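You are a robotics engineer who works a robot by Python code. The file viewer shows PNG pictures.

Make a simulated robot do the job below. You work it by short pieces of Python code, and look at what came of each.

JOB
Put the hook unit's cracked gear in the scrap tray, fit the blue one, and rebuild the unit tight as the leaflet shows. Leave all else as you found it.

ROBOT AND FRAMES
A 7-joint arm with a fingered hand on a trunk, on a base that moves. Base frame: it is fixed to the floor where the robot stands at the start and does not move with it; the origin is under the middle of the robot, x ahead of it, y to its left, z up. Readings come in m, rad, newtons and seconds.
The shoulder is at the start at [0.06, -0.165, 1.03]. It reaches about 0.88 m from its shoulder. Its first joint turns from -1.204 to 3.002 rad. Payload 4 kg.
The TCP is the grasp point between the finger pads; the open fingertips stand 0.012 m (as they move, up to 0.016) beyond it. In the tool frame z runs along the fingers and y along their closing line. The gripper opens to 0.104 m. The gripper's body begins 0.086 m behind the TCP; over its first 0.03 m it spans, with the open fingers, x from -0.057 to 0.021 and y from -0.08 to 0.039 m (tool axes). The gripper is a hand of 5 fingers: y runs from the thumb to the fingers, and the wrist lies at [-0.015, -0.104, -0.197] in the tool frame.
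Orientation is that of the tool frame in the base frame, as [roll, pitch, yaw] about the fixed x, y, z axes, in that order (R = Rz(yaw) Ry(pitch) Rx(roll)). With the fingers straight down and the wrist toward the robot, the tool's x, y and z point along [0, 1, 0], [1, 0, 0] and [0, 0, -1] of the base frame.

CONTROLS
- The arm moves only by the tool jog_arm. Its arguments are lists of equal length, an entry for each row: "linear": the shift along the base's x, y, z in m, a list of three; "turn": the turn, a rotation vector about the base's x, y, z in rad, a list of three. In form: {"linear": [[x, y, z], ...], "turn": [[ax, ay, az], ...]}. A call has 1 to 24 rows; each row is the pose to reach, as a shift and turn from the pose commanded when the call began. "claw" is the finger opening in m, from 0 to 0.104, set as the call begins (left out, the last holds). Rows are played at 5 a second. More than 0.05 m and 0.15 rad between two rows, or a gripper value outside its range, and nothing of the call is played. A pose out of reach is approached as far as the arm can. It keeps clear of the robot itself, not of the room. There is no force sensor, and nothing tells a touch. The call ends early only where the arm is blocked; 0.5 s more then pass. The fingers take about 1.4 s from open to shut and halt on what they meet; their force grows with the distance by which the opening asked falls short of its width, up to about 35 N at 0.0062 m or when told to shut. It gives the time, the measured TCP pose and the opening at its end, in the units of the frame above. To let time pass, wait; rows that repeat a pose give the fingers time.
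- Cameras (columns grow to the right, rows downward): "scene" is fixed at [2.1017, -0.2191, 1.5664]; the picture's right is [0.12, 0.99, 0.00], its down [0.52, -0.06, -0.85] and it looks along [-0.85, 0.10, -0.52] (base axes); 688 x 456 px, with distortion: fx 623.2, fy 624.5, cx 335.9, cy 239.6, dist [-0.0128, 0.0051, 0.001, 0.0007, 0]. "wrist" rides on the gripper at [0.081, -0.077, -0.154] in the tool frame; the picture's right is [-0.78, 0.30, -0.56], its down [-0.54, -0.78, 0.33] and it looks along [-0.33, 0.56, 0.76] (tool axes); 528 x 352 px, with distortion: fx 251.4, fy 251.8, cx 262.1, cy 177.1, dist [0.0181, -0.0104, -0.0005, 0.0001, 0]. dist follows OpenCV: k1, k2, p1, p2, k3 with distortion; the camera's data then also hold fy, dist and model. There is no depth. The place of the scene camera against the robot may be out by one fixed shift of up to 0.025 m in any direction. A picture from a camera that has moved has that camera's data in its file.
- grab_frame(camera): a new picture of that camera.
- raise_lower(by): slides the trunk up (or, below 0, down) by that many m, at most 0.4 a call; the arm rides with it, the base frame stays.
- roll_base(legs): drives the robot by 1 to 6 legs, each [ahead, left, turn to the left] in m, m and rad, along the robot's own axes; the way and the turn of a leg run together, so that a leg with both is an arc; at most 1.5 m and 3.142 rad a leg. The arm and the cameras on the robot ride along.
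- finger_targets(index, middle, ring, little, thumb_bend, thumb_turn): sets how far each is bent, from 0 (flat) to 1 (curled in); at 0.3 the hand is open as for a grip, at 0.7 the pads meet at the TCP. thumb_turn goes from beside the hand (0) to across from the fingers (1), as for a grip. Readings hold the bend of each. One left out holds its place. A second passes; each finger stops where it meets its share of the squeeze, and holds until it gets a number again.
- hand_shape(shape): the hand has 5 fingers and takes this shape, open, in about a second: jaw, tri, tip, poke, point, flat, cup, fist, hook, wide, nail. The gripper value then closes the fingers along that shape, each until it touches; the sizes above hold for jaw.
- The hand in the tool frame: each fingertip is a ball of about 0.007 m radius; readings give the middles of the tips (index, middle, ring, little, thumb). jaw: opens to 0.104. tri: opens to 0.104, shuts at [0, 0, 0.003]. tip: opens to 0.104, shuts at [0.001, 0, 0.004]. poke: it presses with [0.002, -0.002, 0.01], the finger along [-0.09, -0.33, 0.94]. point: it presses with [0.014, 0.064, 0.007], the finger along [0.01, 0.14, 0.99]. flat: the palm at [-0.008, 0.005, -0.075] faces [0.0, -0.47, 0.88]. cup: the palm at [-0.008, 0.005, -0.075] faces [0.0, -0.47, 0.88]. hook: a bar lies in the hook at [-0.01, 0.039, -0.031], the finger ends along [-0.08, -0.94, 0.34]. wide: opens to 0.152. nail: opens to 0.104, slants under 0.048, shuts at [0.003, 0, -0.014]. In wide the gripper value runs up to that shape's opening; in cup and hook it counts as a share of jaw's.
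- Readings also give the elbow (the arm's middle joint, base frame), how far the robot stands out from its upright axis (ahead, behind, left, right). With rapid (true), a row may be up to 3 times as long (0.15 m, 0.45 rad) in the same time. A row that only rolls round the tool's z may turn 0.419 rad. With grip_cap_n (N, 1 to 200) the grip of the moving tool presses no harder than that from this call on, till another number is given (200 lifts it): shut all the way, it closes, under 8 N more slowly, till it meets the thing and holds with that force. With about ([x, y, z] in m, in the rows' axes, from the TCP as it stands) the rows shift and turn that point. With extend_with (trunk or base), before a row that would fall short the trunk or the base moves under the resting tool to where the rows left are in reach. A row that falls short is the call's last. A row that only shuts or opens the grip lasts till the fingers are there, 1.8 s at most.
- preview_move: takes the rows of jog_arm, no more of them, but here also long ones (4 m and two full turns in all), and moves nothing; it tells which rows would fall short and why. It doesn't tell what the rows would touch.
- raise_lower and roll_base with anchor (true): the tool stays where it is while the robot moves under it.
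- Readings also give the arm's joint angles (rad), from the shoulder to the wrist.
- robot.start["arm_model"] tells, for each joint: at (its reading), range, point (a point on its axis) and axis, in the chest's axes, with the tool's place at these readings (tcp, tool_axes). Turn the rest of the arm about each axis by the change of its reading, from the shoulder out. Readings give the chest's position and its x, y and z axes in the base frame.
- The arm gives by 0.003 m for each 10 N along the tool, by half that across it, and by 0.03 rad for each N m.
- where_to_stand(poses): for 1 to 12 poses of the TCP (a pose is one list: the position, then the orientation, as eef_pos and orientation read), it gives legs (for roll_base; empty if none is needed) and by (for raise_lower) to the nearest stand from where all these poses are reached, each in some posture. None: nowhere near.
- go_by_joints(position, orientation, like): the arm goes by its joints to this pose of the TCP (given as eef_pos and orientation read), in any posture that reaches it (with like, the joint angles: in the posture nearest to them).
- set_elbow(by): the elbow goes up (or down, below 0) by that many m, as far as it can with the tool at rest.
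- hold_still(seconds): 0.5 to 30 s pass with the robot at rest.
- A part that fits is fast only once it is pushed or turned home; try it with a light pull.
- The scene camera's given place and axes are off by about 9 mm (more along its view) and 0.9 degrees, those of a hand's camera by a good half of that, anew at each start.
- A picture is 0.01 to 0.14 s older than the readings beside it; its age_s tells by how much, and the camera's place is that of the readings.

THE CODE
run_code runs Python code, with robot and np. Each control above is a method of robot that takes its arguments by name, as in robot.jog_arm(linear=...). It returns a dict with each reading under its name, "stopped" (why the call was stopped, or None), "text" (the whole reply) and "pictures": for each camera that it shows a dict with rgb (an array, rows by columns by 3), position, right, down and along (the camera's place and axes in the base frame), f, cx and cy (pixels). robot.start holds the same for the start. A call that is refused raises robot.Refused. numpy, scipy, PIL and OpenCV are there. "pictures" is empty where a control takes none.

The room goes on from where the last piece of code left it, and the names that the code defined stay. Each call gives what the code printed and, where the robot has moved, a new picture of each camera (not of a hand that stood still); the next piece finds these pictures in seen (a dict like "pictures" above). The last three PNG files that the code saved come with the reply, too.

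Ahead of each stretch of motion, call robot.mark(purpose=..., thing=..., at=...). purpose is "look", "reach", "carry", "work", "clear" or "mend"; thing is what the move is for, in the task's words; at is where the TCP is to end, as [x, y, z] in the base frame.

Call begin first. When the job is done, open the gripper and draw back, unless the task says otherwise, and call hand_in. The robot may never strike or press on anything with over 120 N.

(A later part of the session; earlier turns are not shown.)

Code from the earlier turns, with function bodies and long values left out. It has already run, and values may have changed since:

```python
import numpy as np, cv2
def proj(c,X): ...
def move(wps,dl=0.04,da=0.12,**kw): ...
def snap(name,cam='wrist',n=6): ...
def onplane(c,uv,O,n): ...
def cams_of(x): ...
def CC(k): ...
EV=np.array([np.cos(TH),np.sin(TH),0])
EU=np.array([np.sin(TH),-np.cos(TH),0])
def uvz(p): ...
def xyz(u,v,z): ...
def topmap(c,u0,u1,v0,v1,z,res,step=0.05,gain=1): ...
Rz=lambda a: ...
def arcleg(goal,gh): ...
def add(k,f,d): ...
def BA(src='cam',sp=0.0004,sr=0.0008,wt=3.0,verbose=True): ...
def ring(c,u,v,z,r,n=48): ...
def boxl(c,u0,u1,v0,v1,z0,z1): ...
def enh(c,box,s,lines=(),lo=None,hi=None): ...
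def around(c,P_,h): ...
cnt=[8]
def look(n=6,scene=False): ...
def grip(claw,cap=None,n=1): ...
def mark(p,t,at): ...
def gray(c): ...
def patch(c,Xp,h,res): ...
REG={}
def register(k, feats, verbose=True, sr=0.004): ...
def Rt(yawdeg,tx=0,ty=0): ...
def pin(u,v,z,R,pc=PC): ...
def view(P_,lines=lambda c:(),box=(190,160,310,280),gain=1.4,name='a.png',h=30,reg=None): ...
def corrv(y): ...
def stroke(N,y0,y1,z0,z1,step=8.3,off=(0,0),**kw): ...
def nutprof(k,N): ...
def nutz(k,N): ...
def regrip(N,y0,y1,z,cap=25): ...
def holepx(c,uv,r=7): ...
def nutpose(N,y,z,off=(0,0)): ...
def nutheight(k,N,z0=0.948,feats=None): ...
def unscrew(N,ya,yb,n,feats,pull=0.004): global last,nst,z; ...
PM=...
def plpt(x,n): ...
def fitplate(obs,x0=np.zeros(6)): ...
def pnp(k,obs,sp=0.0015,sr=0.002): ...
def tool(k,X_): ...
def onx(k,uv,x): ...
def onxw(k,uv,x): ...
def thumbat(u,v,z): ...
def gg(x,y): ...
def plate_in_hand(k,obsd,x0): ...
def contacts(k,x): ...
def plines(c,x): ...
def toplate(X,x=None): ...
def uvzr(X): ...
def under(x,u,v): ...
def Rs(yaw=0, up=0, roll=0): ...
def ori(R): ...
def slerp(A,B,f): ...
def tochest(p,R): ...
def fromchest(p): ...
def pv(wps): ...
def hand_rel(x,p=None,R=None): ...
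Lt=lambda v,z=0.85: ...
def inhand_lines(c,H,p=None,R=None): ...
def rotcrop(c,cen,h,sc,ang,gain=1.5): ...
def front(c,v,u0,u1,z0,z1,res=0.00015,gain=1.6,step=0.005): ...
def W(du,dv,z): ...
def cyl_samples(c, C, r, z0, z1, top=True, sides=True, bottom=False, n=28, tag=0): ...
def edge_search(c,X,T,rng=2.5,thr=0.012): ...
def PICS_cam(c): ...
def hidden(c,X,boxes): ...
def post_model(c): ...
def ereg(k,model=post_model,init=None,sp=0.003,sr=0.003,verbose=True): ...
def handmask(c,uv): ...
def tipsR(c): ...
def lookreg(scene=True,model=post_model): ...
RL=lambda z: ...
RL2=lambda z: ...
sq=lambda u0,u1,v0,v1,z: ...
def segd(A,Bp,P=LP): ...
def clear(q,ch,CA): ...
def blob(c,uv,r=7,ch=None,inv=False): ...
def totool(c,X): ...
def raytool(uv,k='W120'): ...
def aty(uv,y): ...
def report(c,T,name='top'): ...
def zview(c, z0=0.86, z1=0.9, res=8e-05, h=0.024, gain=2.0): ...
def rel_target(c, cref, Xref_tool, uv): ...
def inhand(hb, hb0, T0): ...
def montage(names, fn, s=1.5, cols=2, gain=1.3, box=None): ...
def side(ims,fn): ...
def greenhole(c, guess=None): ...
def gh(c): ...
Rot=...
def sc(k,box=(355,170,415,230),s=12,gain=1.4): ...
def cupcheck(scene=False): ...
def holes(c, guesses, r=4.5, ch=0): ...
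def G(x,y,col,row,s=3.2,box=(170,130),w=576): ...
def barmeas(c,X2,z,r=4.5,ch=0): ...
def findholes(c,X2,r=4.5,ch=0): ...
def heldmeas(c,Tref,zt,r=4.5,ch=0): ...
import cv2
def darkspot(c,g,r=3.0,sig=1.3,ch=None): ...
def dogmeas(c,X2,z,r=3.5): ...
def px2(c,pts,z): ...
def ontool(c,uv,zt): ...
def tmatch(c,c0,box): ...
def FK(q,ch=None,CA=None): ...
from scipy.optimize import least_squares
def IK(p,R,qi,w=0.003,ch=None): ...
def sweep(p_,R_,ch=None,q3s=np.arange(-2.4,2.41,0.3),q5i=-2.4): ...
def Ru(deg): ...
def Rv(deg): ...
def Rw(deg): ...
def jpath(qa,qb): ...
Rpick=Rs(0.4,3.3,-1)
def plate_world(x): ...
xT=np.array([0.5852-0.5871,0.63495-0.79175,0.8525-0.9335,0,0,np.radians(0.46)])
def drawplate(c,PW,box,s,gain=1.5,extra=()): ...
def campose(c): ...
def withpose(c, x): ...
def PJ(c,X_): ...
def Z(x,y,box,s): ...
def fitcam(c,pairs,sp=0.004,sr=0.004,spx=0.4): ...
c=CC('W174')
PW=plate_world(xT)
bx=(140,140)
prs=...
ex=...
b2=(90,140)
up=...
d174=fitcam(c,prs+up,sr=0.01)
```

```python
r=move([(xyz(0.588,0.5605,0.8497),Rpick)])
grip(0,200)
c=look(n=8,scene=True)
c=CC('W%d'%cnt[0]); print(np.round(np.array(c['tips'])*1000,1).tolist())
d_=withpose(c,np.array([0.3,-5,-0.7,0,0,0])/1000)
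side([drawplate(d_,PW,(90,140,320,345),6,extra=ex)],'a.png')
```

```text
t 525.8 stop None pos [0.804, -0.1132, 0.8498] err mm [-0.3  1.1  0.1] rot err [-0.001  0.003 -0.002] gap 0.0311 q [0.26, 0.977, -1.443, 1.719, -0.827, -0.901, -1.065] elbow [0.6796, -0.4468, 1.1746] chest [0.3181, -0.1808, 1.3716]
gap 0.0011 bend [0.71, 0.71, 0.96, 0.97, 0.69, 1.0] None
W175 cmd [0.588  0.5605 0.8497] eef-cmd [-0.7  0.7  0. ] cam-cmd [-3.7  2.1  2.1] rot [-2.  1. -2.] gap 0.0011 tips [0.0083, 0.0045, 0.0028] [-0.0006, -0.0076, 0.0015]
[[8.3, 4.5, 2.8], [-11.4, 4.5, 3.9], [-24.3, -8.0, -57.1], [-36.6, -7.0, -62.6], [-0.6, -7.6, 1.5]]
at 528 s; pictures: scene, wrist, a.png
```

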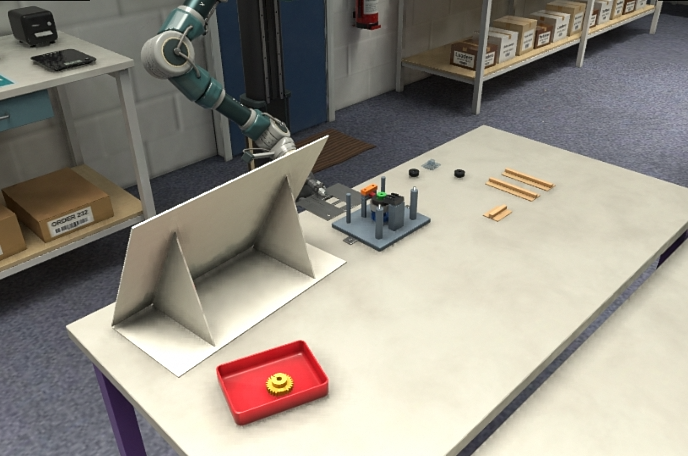

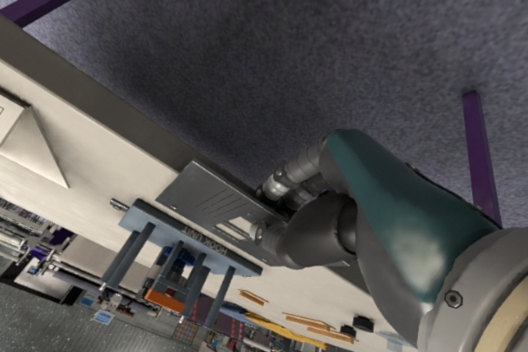

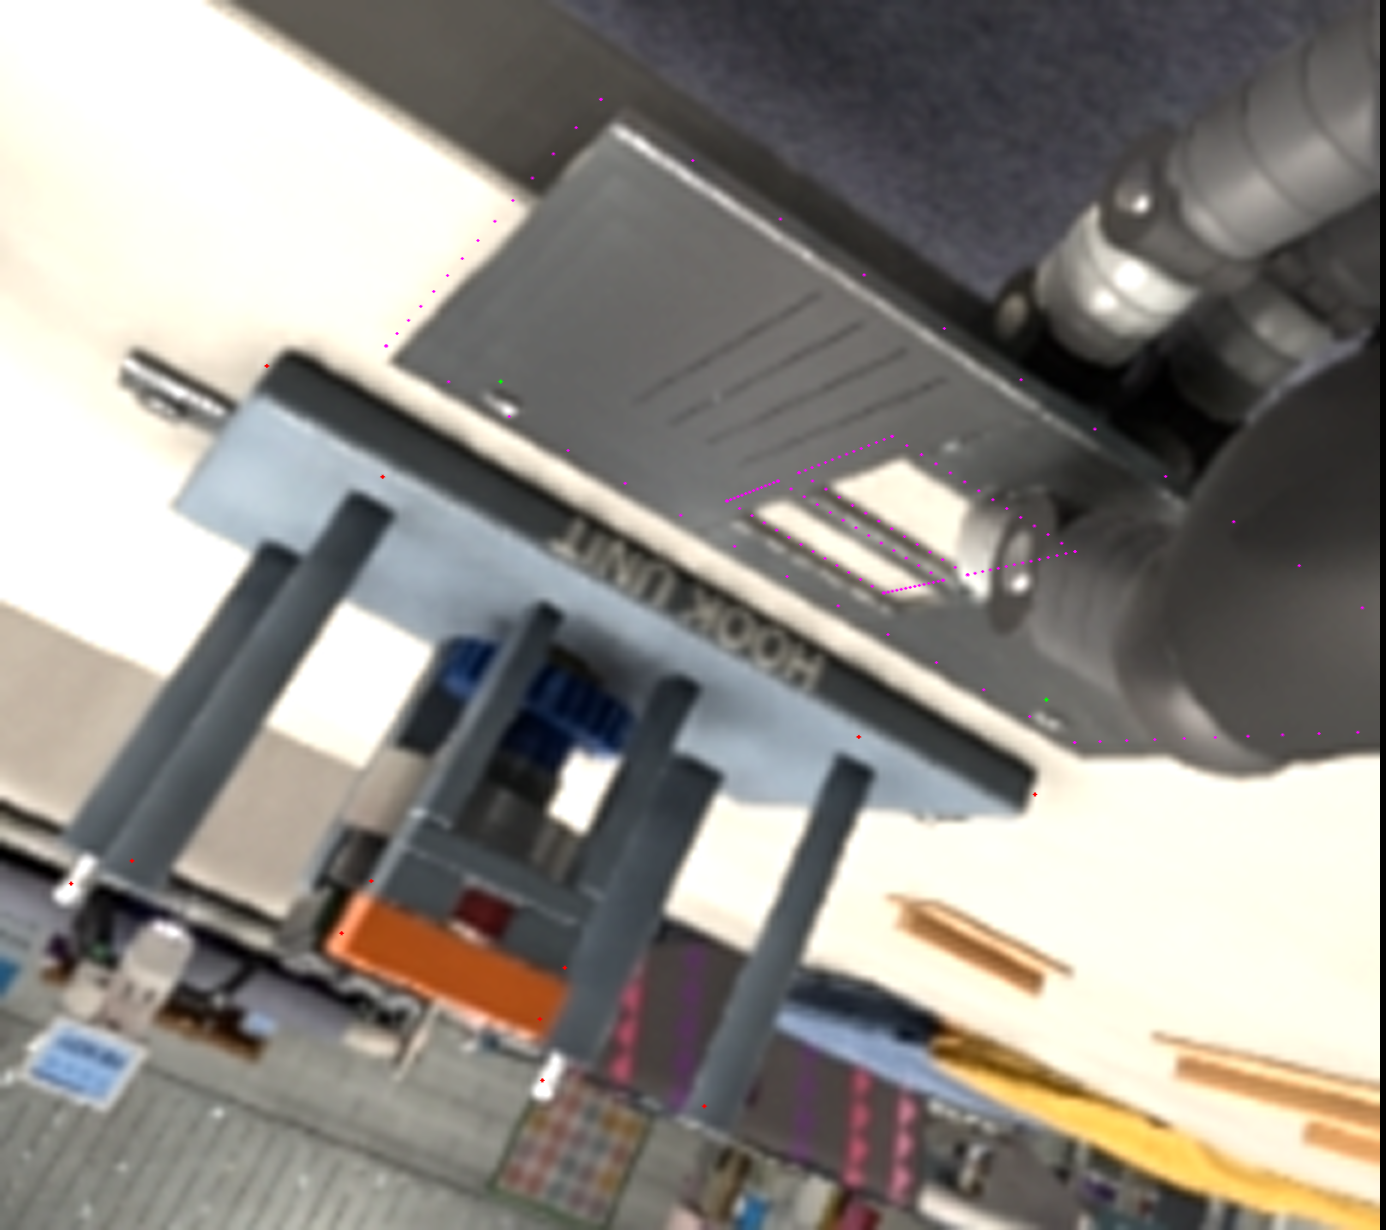

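```python
c=CC('W175')
prs=[(PW['cNR'],Z(612,131,b2,6)),(PW['cFR'],Z(392,361,b2,6)),(PW['hR'],Z(503,402,b2,6)),(PW['hL'],Z(1046,719,b2,6)),(PW['cFL'],Z(1083,757,b2,6)),(PW['wNR'],Z(905,459,b2,6))]
up=[(xyz(0.6432,0.7918,0.940),Z(64,900,b2,6)),(xyz(0.531,0.7917,0.940),Z(542,1095,b2,6)),(xyz(0.6065,0.7035,0.929),Z(338,955,b2,6)),(xyz(0.6065,0.7035,0.920),Z(368,898,b2,6)),(xyz(0.643,0.7009,0.9313),Z(130,882,b2,6)),(xyz(0.531,0.7009,0.9313),Z(706,1125,b2,6))]
d175=fitcam(c,prs+up,sr=0.01)
H175={n:d175['Rr'].T@(PW[n]-d175['tcpr']) for n in PW}
print({n:np.round(H175[n]*1000,1).tolist() for n in ['cNL','cNR','hL','hR','cNM','wNM']})
mark('carry','steel cover plate',xyz(0.587,0.712,0.955))
r=move([(xyz(0.588,0.5605,0.858),Rpick),(xyz(0.588,0.5605,0.872),Rpick),(xyz(0.588,0.5605,0.895),Rpick)])
c=look(n=8,scene=True); c=CC('W%d'%cnt[0])
def plate_from_hand(c,H): 
    p=c.get('tcpr',c['tcpc']); R=c.get('Rr',c['R']); return {n:p+R@H[n] for n in H}
side([drawplate(c,plate_from_hand(c,H175),(130,130,330,300),7)],'a.png')
```

```text
tcp [0.5869 0.5592 0.8482] dx [ 2.6 -3.4 -3.6  0.8  2.1  7.5] sd [0.3 1.  0.4 2.8 2.6 2. ] res [[0.2, -0.5], [-0.8, 0.4], [0.1, -0.3], [0.9, -0.2], [-0.6, 0.4], [-0.4, 0.4], [0.2, -0.1], [-0.3, -0.1], [0.4, -0.2], [0.4, 0.4], [-0.2, 0.1], [-0.0, 0.0]]
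{'cNL': [-74.2, -6.7, -21.3], 'cNR': [71.8, -4.5, -22.1], 'hL': [-56.8, -0.9, 76.1], 'hR': [55.4, 0.8, 75.7], 'cNM': [-1.2, -5.6, -21.7], 'wNM': [-1.1, -3.7, 11.9]}
t 528.6 stop None pos [0.8035, -0.1146, 0.8945] err mm [-0.8 -0.3 -0.5] rot err [-0.005  0.007 -0.001] gap 0.0002 q [0.278, 1.073, -1.428, 1.894, -0.737, -0.941, -1.164] elbow [0.6883, -0.4639, 1.1971] chest [0.3184, -0.1808, 1.3715]
W176 cmd [0.588  0.5605 0.895 ] eef-cmd [-0.2 -0.8 -0.5] cam-cmd [-3.   0.6  1.3] rot [-7.  1. -3.] gap 0.0002 tips [0.0084, 0.0047, 0.0039] [0.0017, -0.0068, 0.0021]
at 529 s; pictures: scene, wrist, a.png
```

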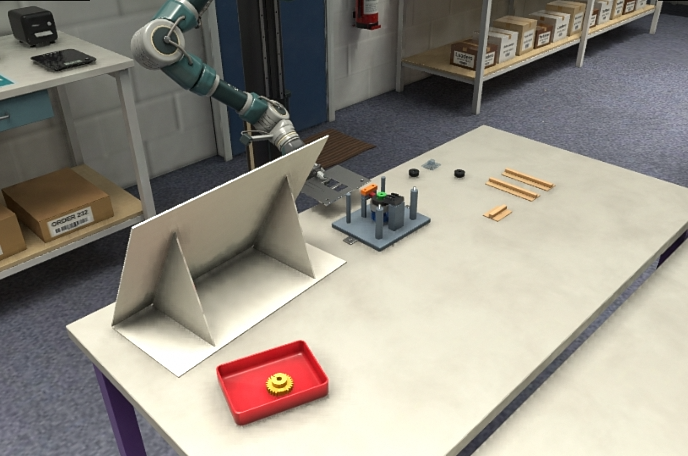

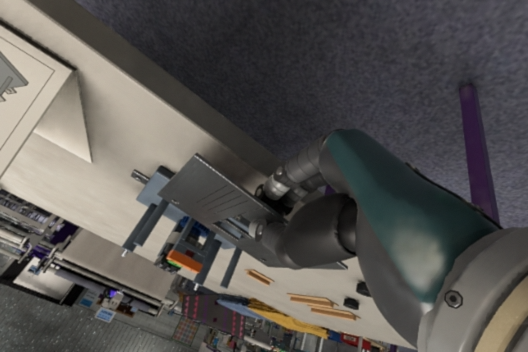

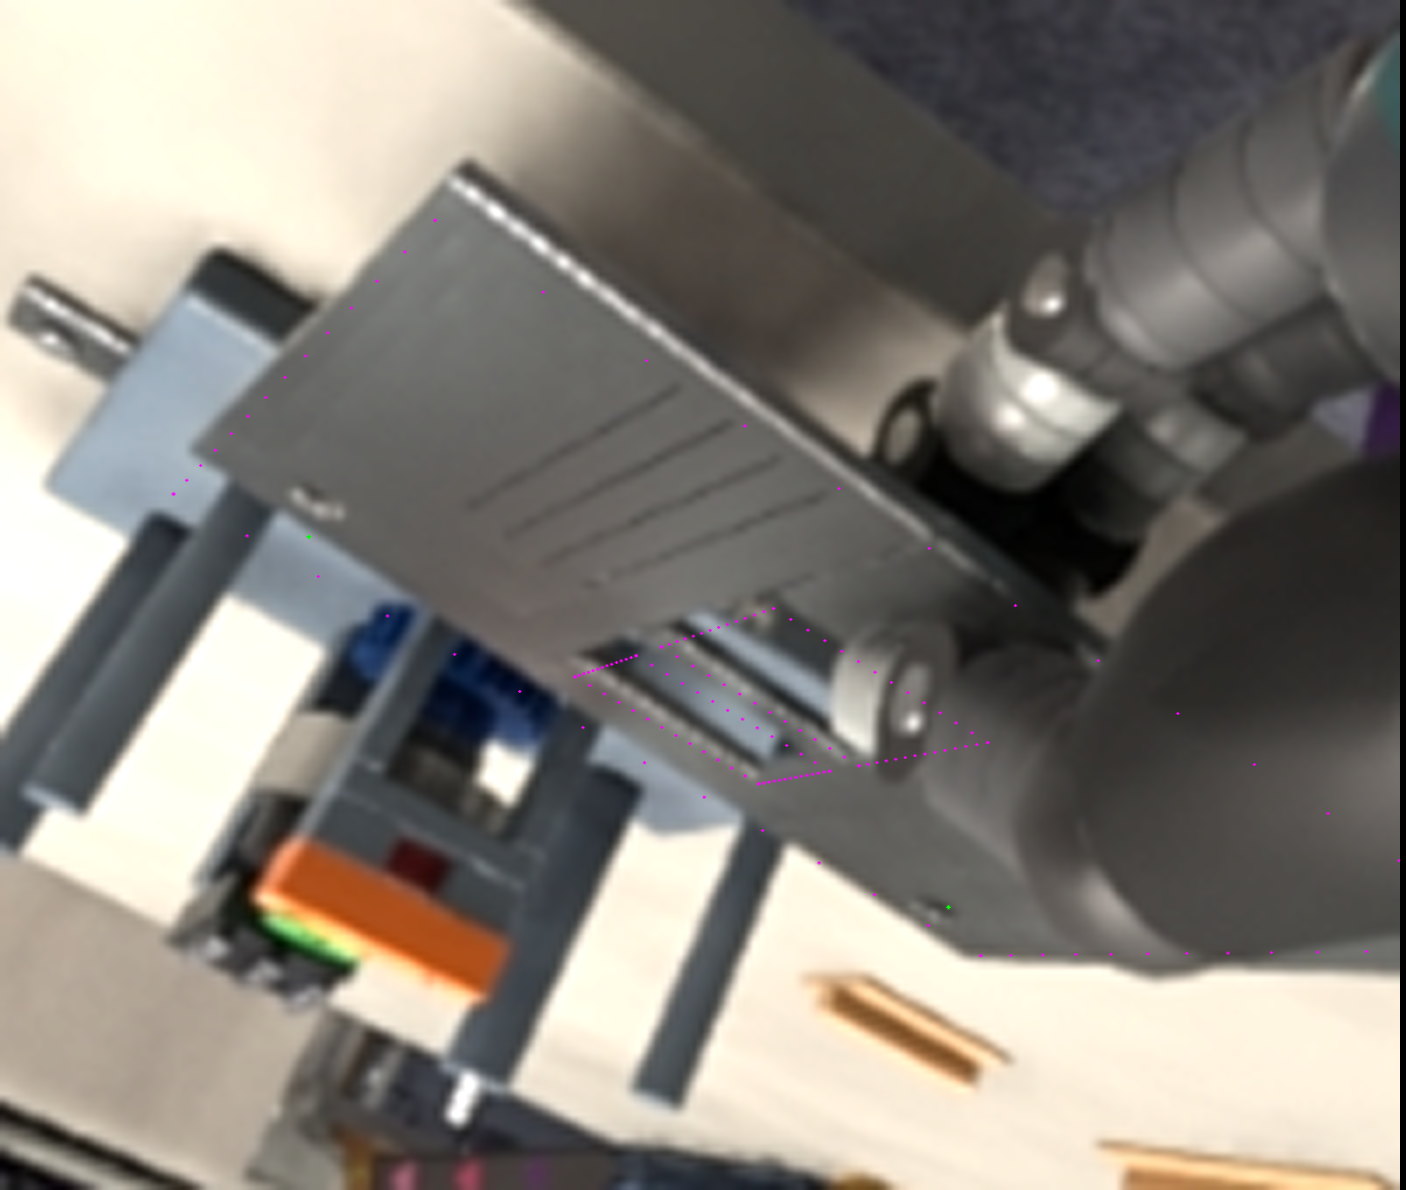

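```python
from scipy.ndimage import map_coordinates, gaussian_filter
PL={n:np.array([u-0.587,v-0.717,0.0]) for n,(u,v) in PM.items()}   # plate frame: a right, b back, c up, origin near the pinch
def fitrigid(H):
    A_=np.array([PL[n] for n in PL]); B_=np.array([H[n] for n in PL])
    R_,_=Rot.align_vectors(B_-B_.mean(0),A_-A_.mean(0)); R_=R_.as_matrix()
    return R_, B_.mean(0)-R_@A_.mean(0)
def incr(Rt0,x): return Rt0[0]@Rot.from_rotvec(x[3:]).as_matrix(), Rt0[1]+Rt0[0]@x[:3]
def Hof(Rt_): return {n:Rt_[0]@PL[n]+Rt_[1] for n in PL}
def toolpj(c,Rt_,A_):
    p=c.get('tcpr',c['tcpc']); R=c.get('Rr',c['R'])
    return PJ(c,(np.atleast_2d(A_)@Rt_[0].T+Rt_[1])@R.T+p)
def showH(Rt_):
    R_,t_=Rt_; H=Hof(Rt_)
    print('roll(right down)',round(np.degrees(np.arcsin(R_[1,0])),2),'droop',round(np.degrees(np.arcsin(R_[1,1])),2),'yaw',round(np.degrees(np.arcsin(R_[2,0])),2),'origin',np.round(t_*1000,1),'hL',np.round(H['hL']*1000,1),'hR',np.round(H['hR']*1000,1))
def fitpts(c,Rt0,obs,sp=(0.002,0.002,0.001),sr=0.05):
    A_=np.array([PL[n] for n in obs]); U_=np.array(list(obs.values()))
    def f_(x): return np.r_[((toolpj(c,incr(Rt0,x),A_)-U_)/0.4).ravel(),x[:3]/np.array(sp),x[3:]/sr]
    s_=least_squares(f_,np.zeros(6),x_scale=1e-3,loss='soft_l1'); Rt_=incr(Rt0,s_.x)
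    print('res',np.round(toolpj(c,Rt_,A_)-U_,1).tolist()); showH(Rt_); return Rt_
def ptedges(c,Rt0,search=2.0,sp=(0.002,0.002,0.0007),sr=0.05,verbose=True,Rtp=None):
    I=gaussian_filter(c['rgb'].astype(float),(0.6,0.6,0)); I=np.log(I+12)
    segs=[('cFR','cNR',0.04,0.96,24),('cFL','cFR',0.03,0.97,40),('cFL','cNL',0.03,0.8,30)]
    Rt_=Rt0; Rtp=Rtp or Rt0
    for it in range(3):
        S_=[]
        for a,b,t0,t1,n in segs:
            for t_ in np.linspace(t0,t1,n):
                if (a,b)==('cFL','cNL') and 0.17<t_<0.5: continue
                A0=PL[a]+(PL[b]-PL[a])*t_; A1=A0+(PL[b]-PL[a])*0.01
                u0_,u1_=toolpj(c,Rt_,np.array([A0,A1])); tg=(u1_-u0_)/np.linalg.norm(u1_-u0_); nr=np.array([-tg[1],tg[0]])
                ss=np.arange(-search,search+0.01,0.1)
                def prof(o_): return np.mean([[map_coordinates(I[...,k],[u0_[1]+(ss+o_)*nr[1]+w_*tg[1],u0_[0]+(ss+o_)*nr[0]+w_*tg[0]],order=1) for k in range(3)] for w_ in(-1,0,1)],0)
                a_,b_=np.exp(prof(0.6)),np.exp(prof(-0.6))
                g_=np.linalg.norm(a_-b_,axis=0); j=np.argmax(g_)
                if 0<j<len(ss)-1 and g_[j]>9: S_.append((A0,u0_+ss[j]*nr,nr,min(g_[j]/30,1),a+b))
        A_=np.array([s_[0] for s_ in S_]); U_=np.array([s_[1] for s_ in S_]); N_=np.array([s_[2] for s_ in S_]); w=np.array([s_[3] for s_ in S_])
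        def f_(x): 
            return np.r_[((toolpj(c,incr(Rtp,x),A_)-U_)*N_).sum(1)*w/0.5,x[:3]/np.array(sp),x[3:]/sr]
        s_=least_squares(f_,np.zeros(6),x_scale=1e-3,loss='soft_l1',f_scale=0.6); Rt_=incr(Rtp,s_.x)
        search=max(1.2,search*0.7)
    res=((toolpj(c,Rt_,A_)-U_)*N_).sum(1)
    if verbose:
        print({k:(sum(1 for q_ in S_ if q_[4]==k), round(float(np.median([r_ for r_,q_ in zip(res,S_) if q_[4]==k] or [0])),2)) for k in set(q_[4] for q_ in S_)},'mad',round(np.median(np.abs(res)),2)); showH(Rt_)
    return Rt_
RT175=fitrigid(H175); showH(RT175)
RT175e=ptedges(CC('W175'),RT175)
c=CC('W176'); b3=(130,130)
RT=fitpts(c,RT175,{'cNR':Z(455,180,b3,7),'cFR':Z(194,452,b3,7),'hR':Z(317,503,b3,7),'hL':Z(931,911,b3,7),'cFL':Z(960,958,b3,7)})
RTe=ptedges(c,RT)
side([drawplate(c,plate_from_hand(c,Hof(RTe)),(140,140,360,285),7)],'a.png')
```

```text
roll(right down) 0.89 droop 3.25 yaw -0.28 origin [-1.1 -4.3  1.3] hL [-56.8  -0.9  76.1] hR [55.4  0.8 75.7]
{'cFLcNL': (15, -0.08), 'cFLcFR': (40, -0.0), 'cFRcNR': (23, 0.01)} mad 0.1
roll(right down) 0.98 droop 3.23 yaw -0.17 origin [-0.6 -4.6 -0.3] hL [-56.5  -1.4  74.4] hR [55.7  0.6 74.2]
res [[0.0, 0.1], [-0.7, 0.0], [0.2, -0.3], [0.0, -0.2], [0.2, 0.5]]
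roll(right down) 4.05 droop 4.03 yaw -1.04 origin [-0.5 -3.1  2.8] hL [-55.4  -1.8  78.4] hR [56.5  6.1 76.4]
{'cFLcNL': (18, 0.06), 'cFLcFR': (37, -0.1), 'cFRcNR': (24, 0.01)} mad 0.11
roll(right down) 3.84 droop 4.64 yaw -0.71 origin [ 0.4 -4.1  1.9] hL [-55.   -1.8  77.1] hR [57.   5.7 75.8]
at 529 s; pictures: a.png
```

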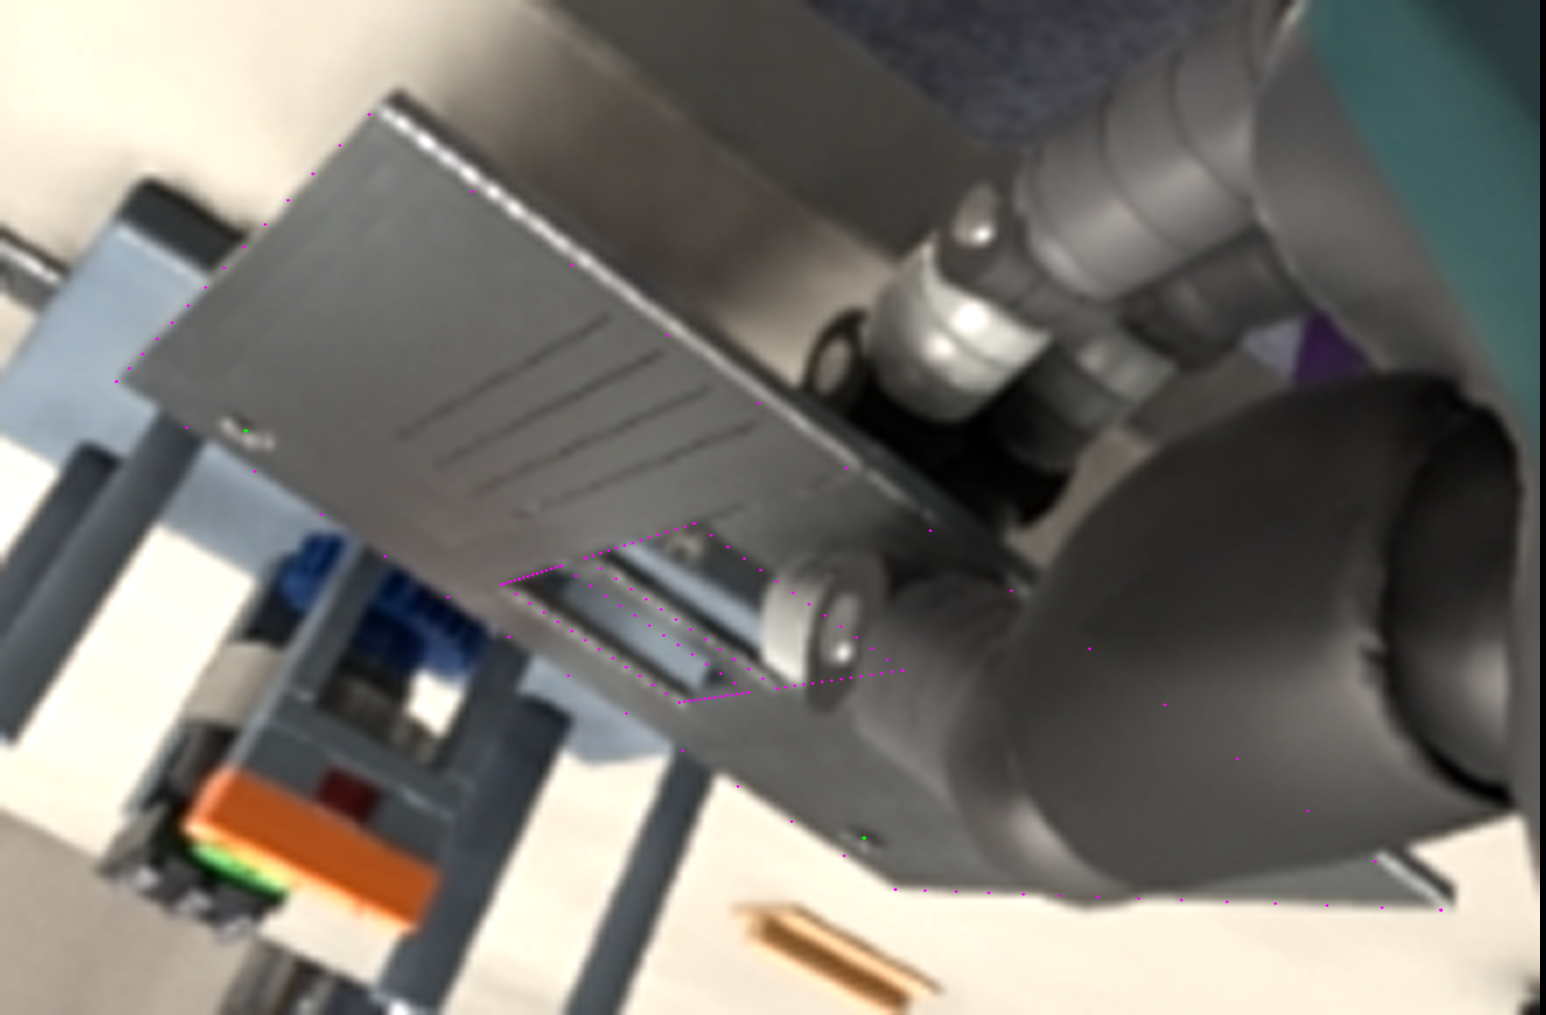

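```python
def ptedges(c,Rt0,search=2.0,sp=(0.002,0.002,0.001),sr=0.05,verbose=True,Rtp=None):
    I=gaussian_filter(c['rgb'].astype(float),(0.6,0.6,0))
    segs=[('cFR','cNR',0.04,0.96,24),('cFL','cFR',0.03,0.97,40),('cFL','cNL',0.03,0.96,30),('cNR','cNL',0.02,0.58,30),('cNR','cNL',0.90,0.98,8)]
    Rt_=Rt0; Rtp=Rtp or Rt0
    for it in range(3):
        S_=[]
        for a,b,t0,t1,n in segs:
            for t_ in np.linspace(t0,t1,n):
                if (a,b)==('cFL','cNL') and 0.32<t_<0.55: continue
                ridge=(a,b)==('cNR','cNL')
                A0=PL[a]+(PL[b]-PL[a])*t_+(np.array([0,0.0002,-0.0002]) if ridge else 0); A1=A0+(PL[b]-PL[a])*0.01
                u0_,u1_=toolpj(c,Rt_,np.array([A0,A1])); tg=(u1_-u0_)/np.linalg.norm(u1_-u0_); nr=np.array([-tg[1],tg[0]])
                ss=np.arange(-search,search+0.01,0.1)
                def prof(o_): return np.mean([[map_coordinates(I[...,k],[u0_[1]+(ss+o_)*nr[1]+w_*tg[1],u0_[0]+(ss+o_)*nr[0]+w_*tg[0]],order=1) for k in range(3)] for w_ in(-1.5,-0.5,0.5,1.5)],0)
                if ridge: g_=np.clip((prof(0)-np.maximum(prof(1.4),prof(-1.4))*0.5-np.minimum(prof(1.4),prof(-1.4))*0.5).sum(0),0,None)
                else: g_=np.linalg.norm(prof(0.6)-prof(-0.6),axis=0)
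                j=np.argmax(g_)
                if 0<j<len(ss)-1 and g_[j]>9: S_.append((A0,u0_+ss[j]*nr,nr,min(g_[j]/30,1),a+b))
        A_=np.array([s_[0] for s_ in S_]); U_=np.array([s_[1] for s_ in S_]); N_=np.array([s_[2] for s_ in S_]); w=np.array([s_[3] for s_ in S_])
        def f_(x): 
            return np.r_[((toolpj(c,incr(Rtp,x),A_)-U_)*N_).sum(1)*w/0.5,x[:3]/np.array(sp),x[3:]/sr]
        s_=least_squares(f_,np.zeros(6),x_scale=1e-3,loss='soft_l1',f_scale=0.6); Rt_=incr(Rtp,s_.x)
        search=max(1.2,search*0.7)
    res=((toolpj(c,Rt_,A_)-U_)*N_).sum(1)
    if verbose:
        print({k:(sum(1 for q_ in S_ if q_[4]==k), round(float(np.median([r_ for r_,q_ in zip(res,S_) if q_[4]==k] or [0])),2)) for k in sorted(set(q_[4] for q_ in S_))},'mad',round(np.median(np.abs(res)),2)); showH(Rt_)
    return Rt_
RT175e=ptedges(CC('W175'),RT175)
c=CC('W176'); RTe=ptedges(c,RT); RTe2=ptedges(c,RTe,sp=(0.01,0.01,0.01))
def ontoolplane(c,uv,axis,val):
    p=c['tcpc']; R=c['R']; X_=onplane(c,np.array(uv,float),p+R[:,axis]*val,R[:,axis]); return R.T@(X_-p)*1000
for nm,uv,xx in [('DIP',Z(838,365,(140,140),7),0.016),('PIP',Z(975,228,(140,140),7),0.0165),('thumbIP',Z(840,625,(140,140),7),0.0095)]:
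    print(nm,np.round(ontoolplane(c,uv,0,xx),1))
for nm,uv in [('DIP outer',Z(815,325,(140,140),7)),('mid outer',Z(900,270,(140,140),7)),('PIP outer',Z(955,198,(140,140),7)),('prox outer',Z(1100,85,(140,140),7))]:
    print(nm,np.round(ontoolplane(c,uv,0,0.013),1))
```

```text
{'cFLcFR': (40, -0.0), 'cFLcNL': (20, 0.03), 'cFRcNR': (24, 0.02), 'cNRcNL': (30, -0.0)} mad 0.1
roll(right down) 0.97 droop 3.45 yaw -0.2 origin [-0.7 -4.5  0.7] hL [-56.5  -1.   75.5] hR [55.7  0.9 75.2]
{'cFLcFR': (34, -0.09), 'cFLcNL': (23, -0.0), 'cFRcNR': (24, 0.0), 'cNRcNL': (32, -0.0)} mad 0.1
roll(right down) 3.89 droop 4.35 yaw -0.8 origin [ 0.3 -4.   0.8] hL [-54.9  -2.1  76.1] hR [57.   5.5 74.6]
{'cFLcFR': (34, -0.04), 'cFLcNL': (23, -0.0), 'cFRcNR': (24, -0.0), 'cNRcNL': (32, 0.0)} mad 0.1
roll(right down) 3.87 droop 4.36 yaw -0.81 origin [ 0.3 -4.   0.6] hL [-54.9  -2.1  75.9] hR [57.   5.4 74.4]
DIP [16.  12.8 -8.5]
PIP [ 16.5  22.4 -29.7]
thumbIP [  9.5 -17.2 -16.3]
DIP outer [13.  26.8  8.6]
mid outer [13.  28.1 -8.8]
PIP outer [ 13.   35.5 -16. ]
prox outer [ 13.   40.  -39.4]
at 529 s; pictures: none, as the robot has not moved
```

```python
BT=np.array([EU,EV,[0,0,1.]]).T
def handfor(Rt_,hu,hv,hz,tilt,yaw=0.,roll=0.):
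    # plate with the midpoint of its holes (top face) at hu,hv,hz, front raised by tilt
    Rp=Rw(yaw)@Ru(-tilt)@Rv(roll)@BT
    hm=(PL['hL']+PL['hR'])/2
    op=xyz(hu,hv,hz)-Rp@hm
    Rh=Rp@Rt_[0].T
    return op-Rh@Rt_[1], Rh
RTc=RTe
w1=handfor(RTc,0.5871,0.640,0.935,1); w2=handfor(RTc,0.5871,0.655,0.962,4); w3=handfor(RTc,0.5871,0.715,0.968,10); w4=handfor(RTc,0.5885,0.775,0.963,15); w5=handfor(RTc,0.5885,0.7925,0.958,16)
for w_ in (w1,w2,w3,w4,w5): print(np.round(uvz(w_[0]),4), np.round(BT.T@w_[1][:,2],3), np.round(BT.T@w_[1][:,0],3))
print(pv([w1,w2,w3,w4,w5]))
r=move([w1,w2,w3,w4,w5],dl=0.022,da=0.06)
c=look(n=10,scene=True); c=CC('W%d'%cnt[0])
RTn=ptedges(c,RTc,search=3.0,Rtp=RTc)
side([drawplate(c,plate_from_hand(c,Hof(RTn)),(130,130,360,300),6,extra=ex[:8])],'a.png')
s=CC('S%d'%cnt[0])
side([drawplate(s,plate_from_hand(c,Hof(RTn)),(325,160,440,235),12,gain=1.3,extra=ex[:2])],'b.png')
```

```text
[0.587  0.5647 0.9323] [-0.014  0.998  0.058] [0.998 0.01  0.069]
[0.587  0.5797 0.9632] [-0.014  1.     0.005] [0.998 0.014 0.068]
[0.587  0.6402 0.9771] [-0.014  0.995 -0.099] [0.998 0.021 0.066]
[0.5884 0.7013 0.9786] [-0.014  0.983 -0.186] [0.998 0.026 0.064]
[0.5884 0.7191 0.9749] [-0.014  0.979 -0.203] [0.998 0.027 0.064]
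every row is in reach
t 531.3 stop None pos [0.9304, -0.0153, 0.976] err mm [1.4 1.  1.1] rot err [-0.002  0.004  0.002] gap 0.0002 q [0.799, 1.031, -1.391, 1.831, 0.3, -0.876, -1.929] elbow [0.752, -0.3997, 1.2389] chest [0.3203, -0.1786, 1.3733]
W177 cmd [0.5884 0.7191 0.9749] eef-cmd [0.1 1.8 1.1] cam-cmd [-3.6  2.4  1.1] rot [-3.  1.  1.] gap 0.0002 tips [0.0084, 0.0047, 0.0039] [0.0, -0.0068, 0.0024]
{'cFLcFR': (40, -0.02), 'cFLcNL': (23, 0.07), 'cFRcNR': (24, 0.0), 'cNRcNL': (34, 0.06)} mad 0.07
roll(right down) 3.1 droop 4.51 yaw -1.33 origin [-0.  -4.   0.7] hL [-54.5  -1.1  76.5] hR [57.5  5.  74. ]
at 531 s; pictures: scene, wrist, a.png, b.png
```

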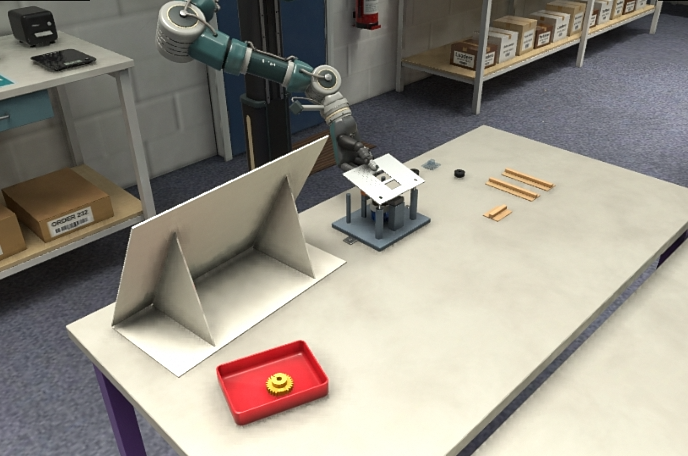

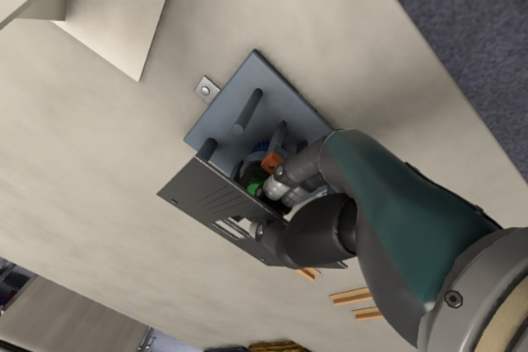

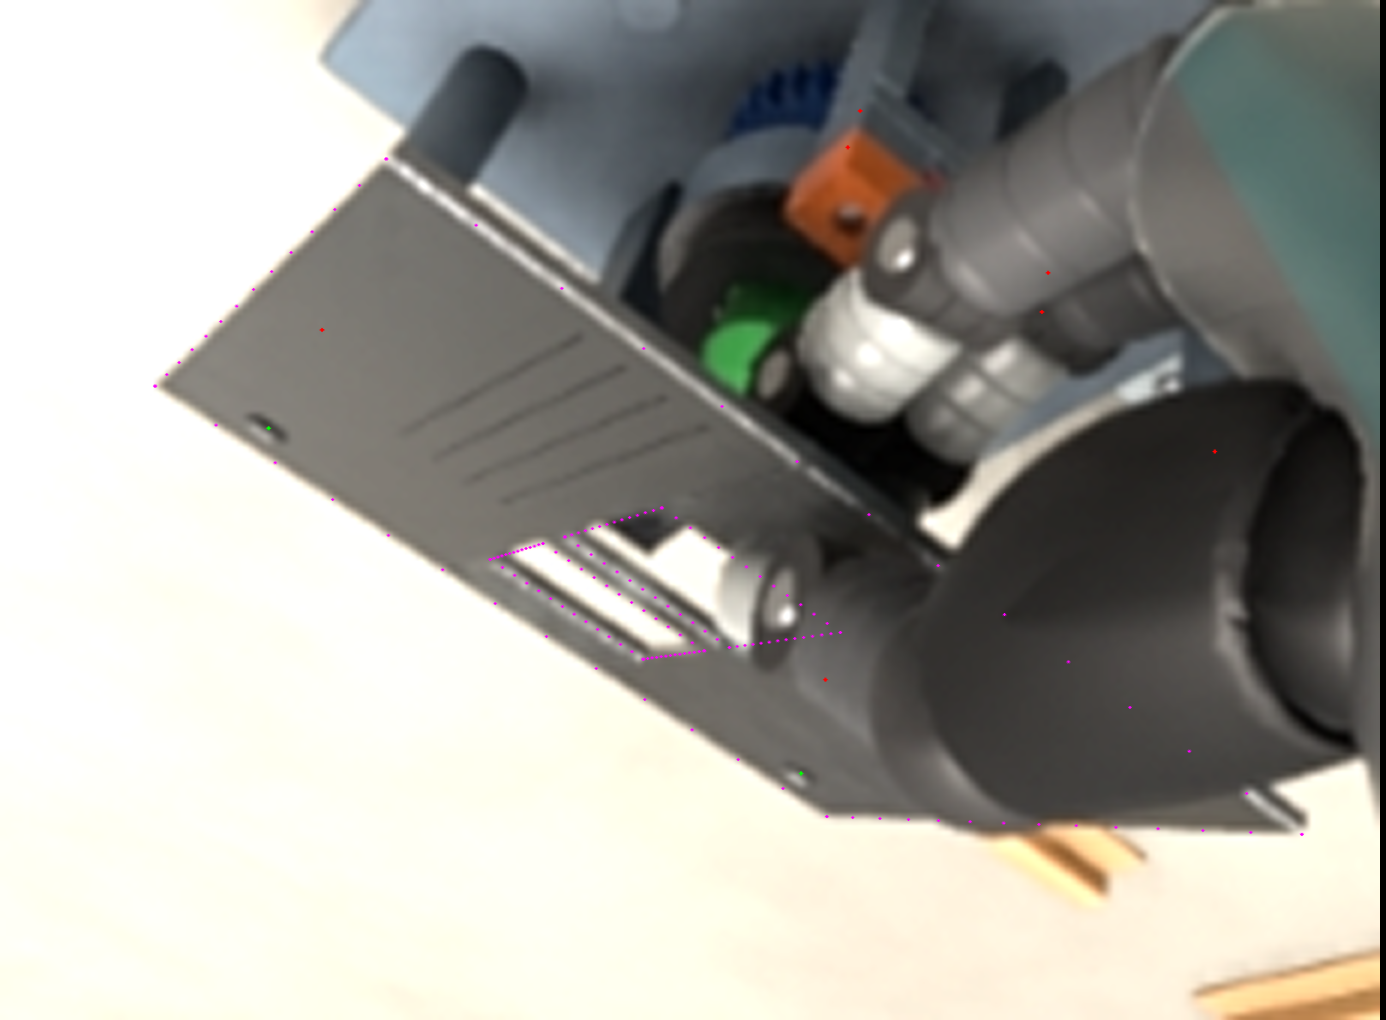

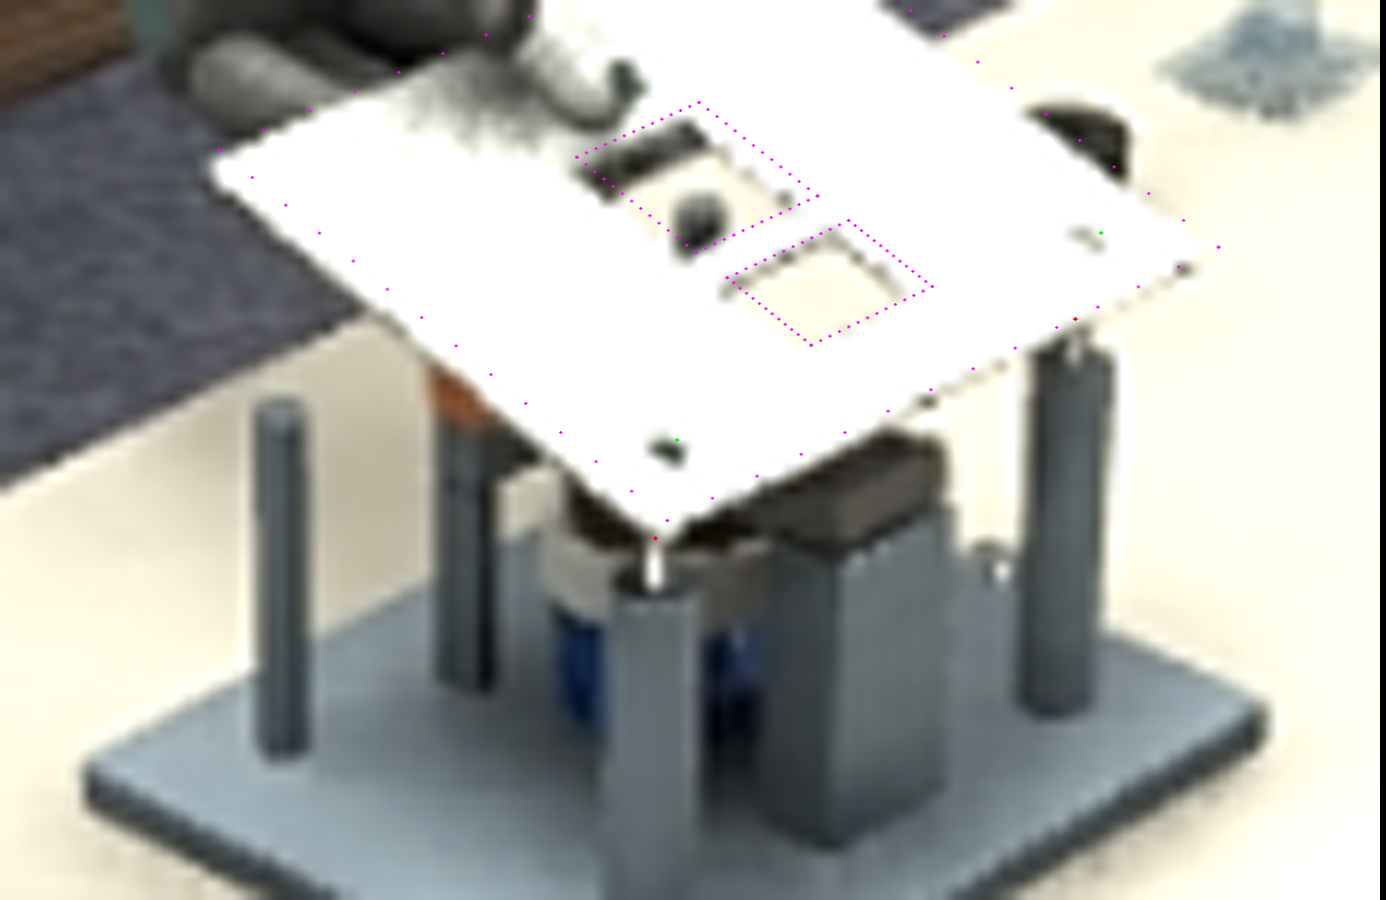

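```python
s=snap('S177b','scene',16); s=CC('S177b')
def zoom(c,box,s_,gain=1.0,pts=(),gamma=1.0,off=0):
    im=np.clip(((c['rgb'].astype(float)-off)*gain/255).clip(0,1)**gamma*255,0,255).astype(np.uint8)[box[1]:box[3],box[0]:box[2]]
    im=cv2.resize(im,None,fx=s_,fy=s_,interpolation=cv2.INTER_CUBIC).copy()
    for X_ in pts:
        a=PJ(c,X_)[0]; cv2.circle(im,(int(round(((a[0]-box[0]+0.5)*s_-0.5)*16)),int(round(((a[1]-box[1]+0.5)*s_-0.5)*16))),24,(255,0,0),-1,cv2.LINE_AA,4)
    return im
side([zoom(s,(335,148,435,218),15,1.0,ex[:2])],'b.png')
c=CC('W177')
side([zoom(c,(175,40,340,205),8,1.6,ex)],'a.png')
c2=ereg('W177')
print(type(c2))
```

```text
W177 n 99 med 0.1 tcp [0.587  0.712  0.9839] -cmd [-1.4 -7.1  9.1] rot [-29.  -5.  17.]
<class 'dict'>
at 531 s; pictures: b.png, a.png
```

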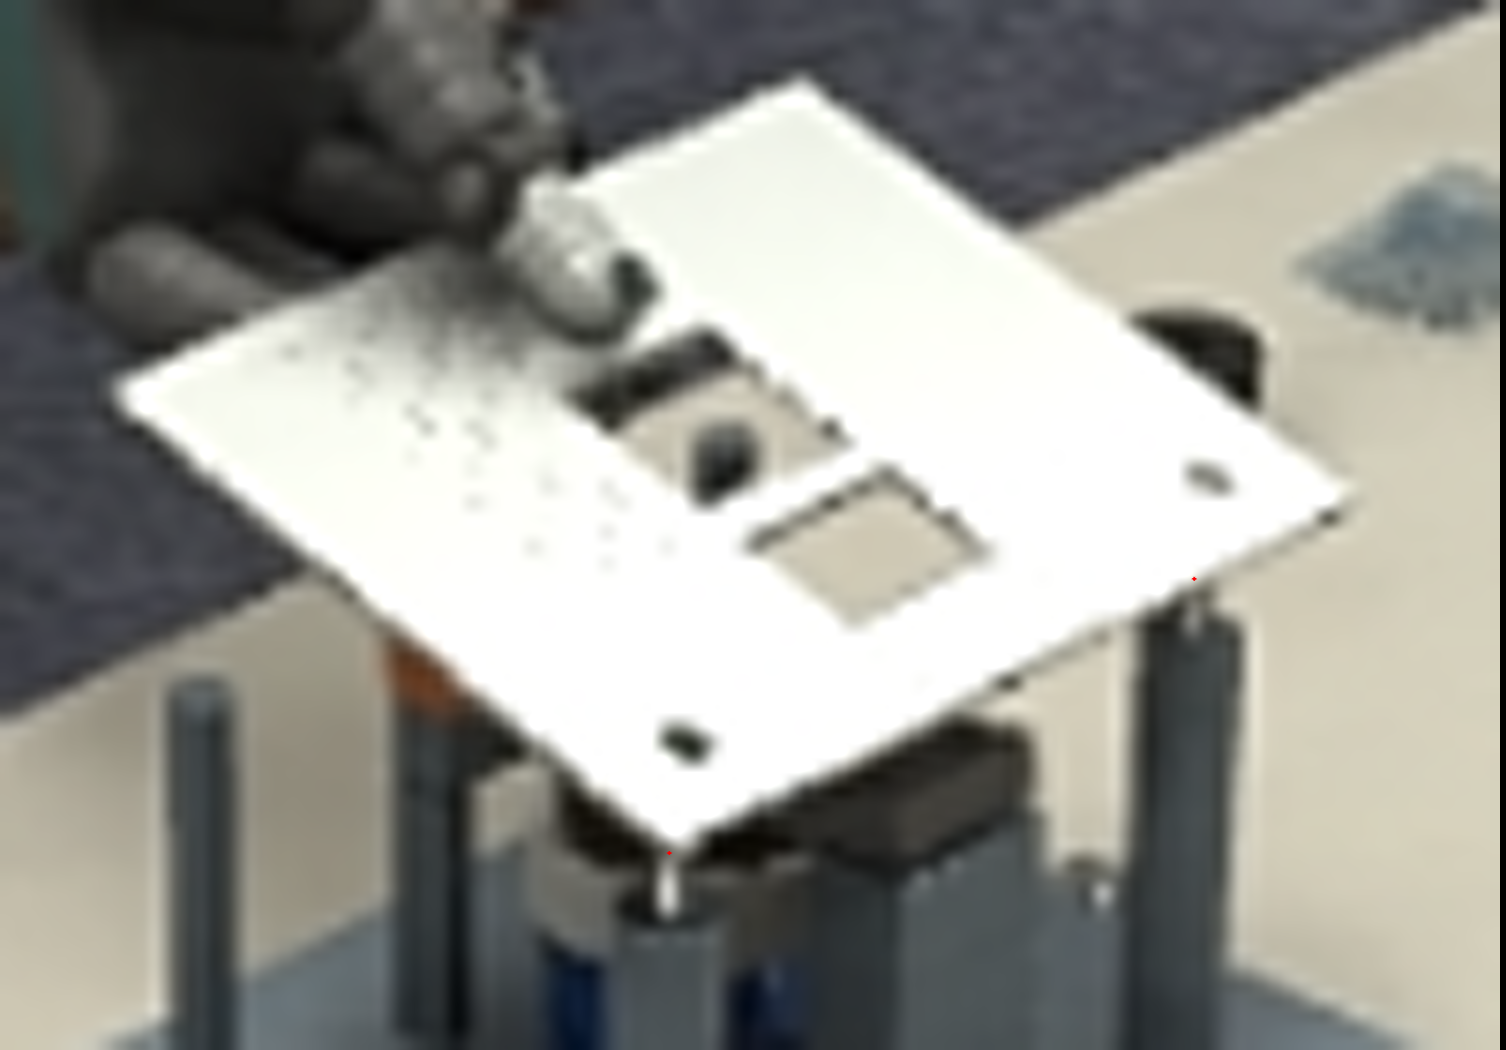

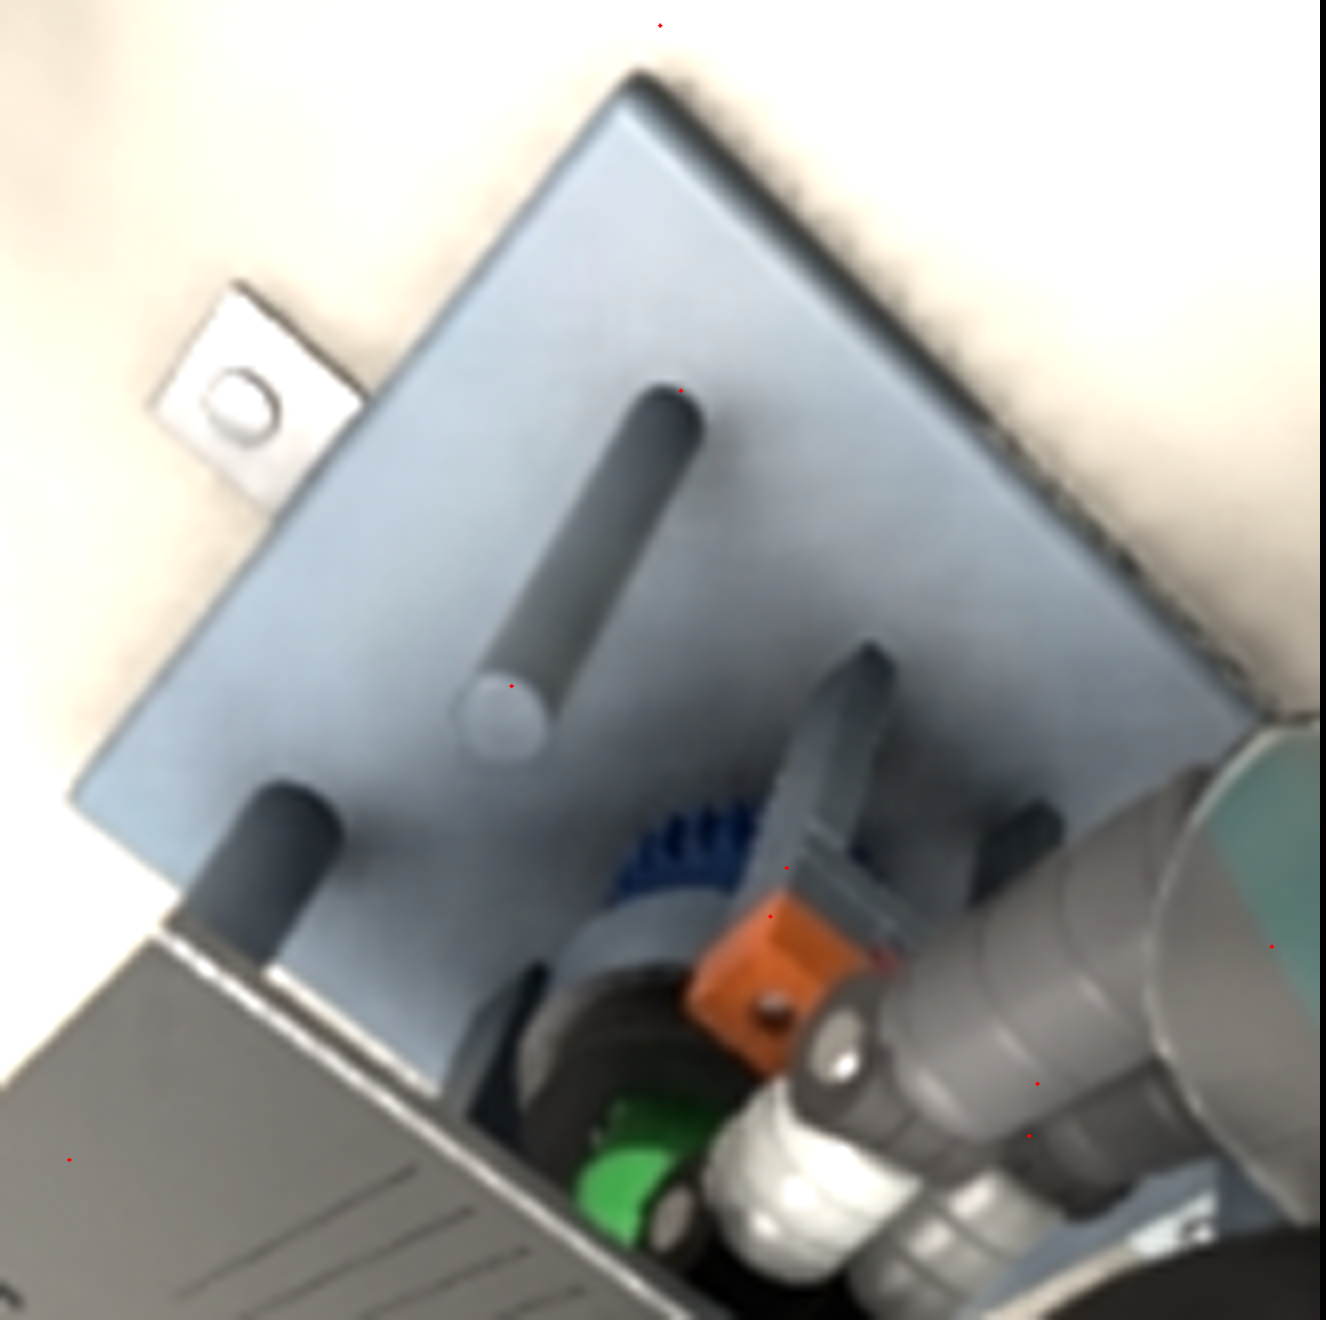

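```python
ims=[]
for k in ['W156','W160','W172','W151']:
    ims.append(topmap(REG[k],0.655,0.705,0.72,0.77,0.855,0.00012,0.005,0.9))
side(ims,'a.png')
ims=[]
for k in ['W156','W160','W172','W171']:
    ims.append(np.concatenate([topmap(REG[k],0.63,0.68,0.785,0.835,0.862,0.00012,0.005,1.2),topmap(REG[k],0.63,0.68,0.665,0.715,0.862,0.00012,0.005,1.2)],0))
side(ims,'b.png')
```

```text
at 531 s; pictures: a.png, b.png
```

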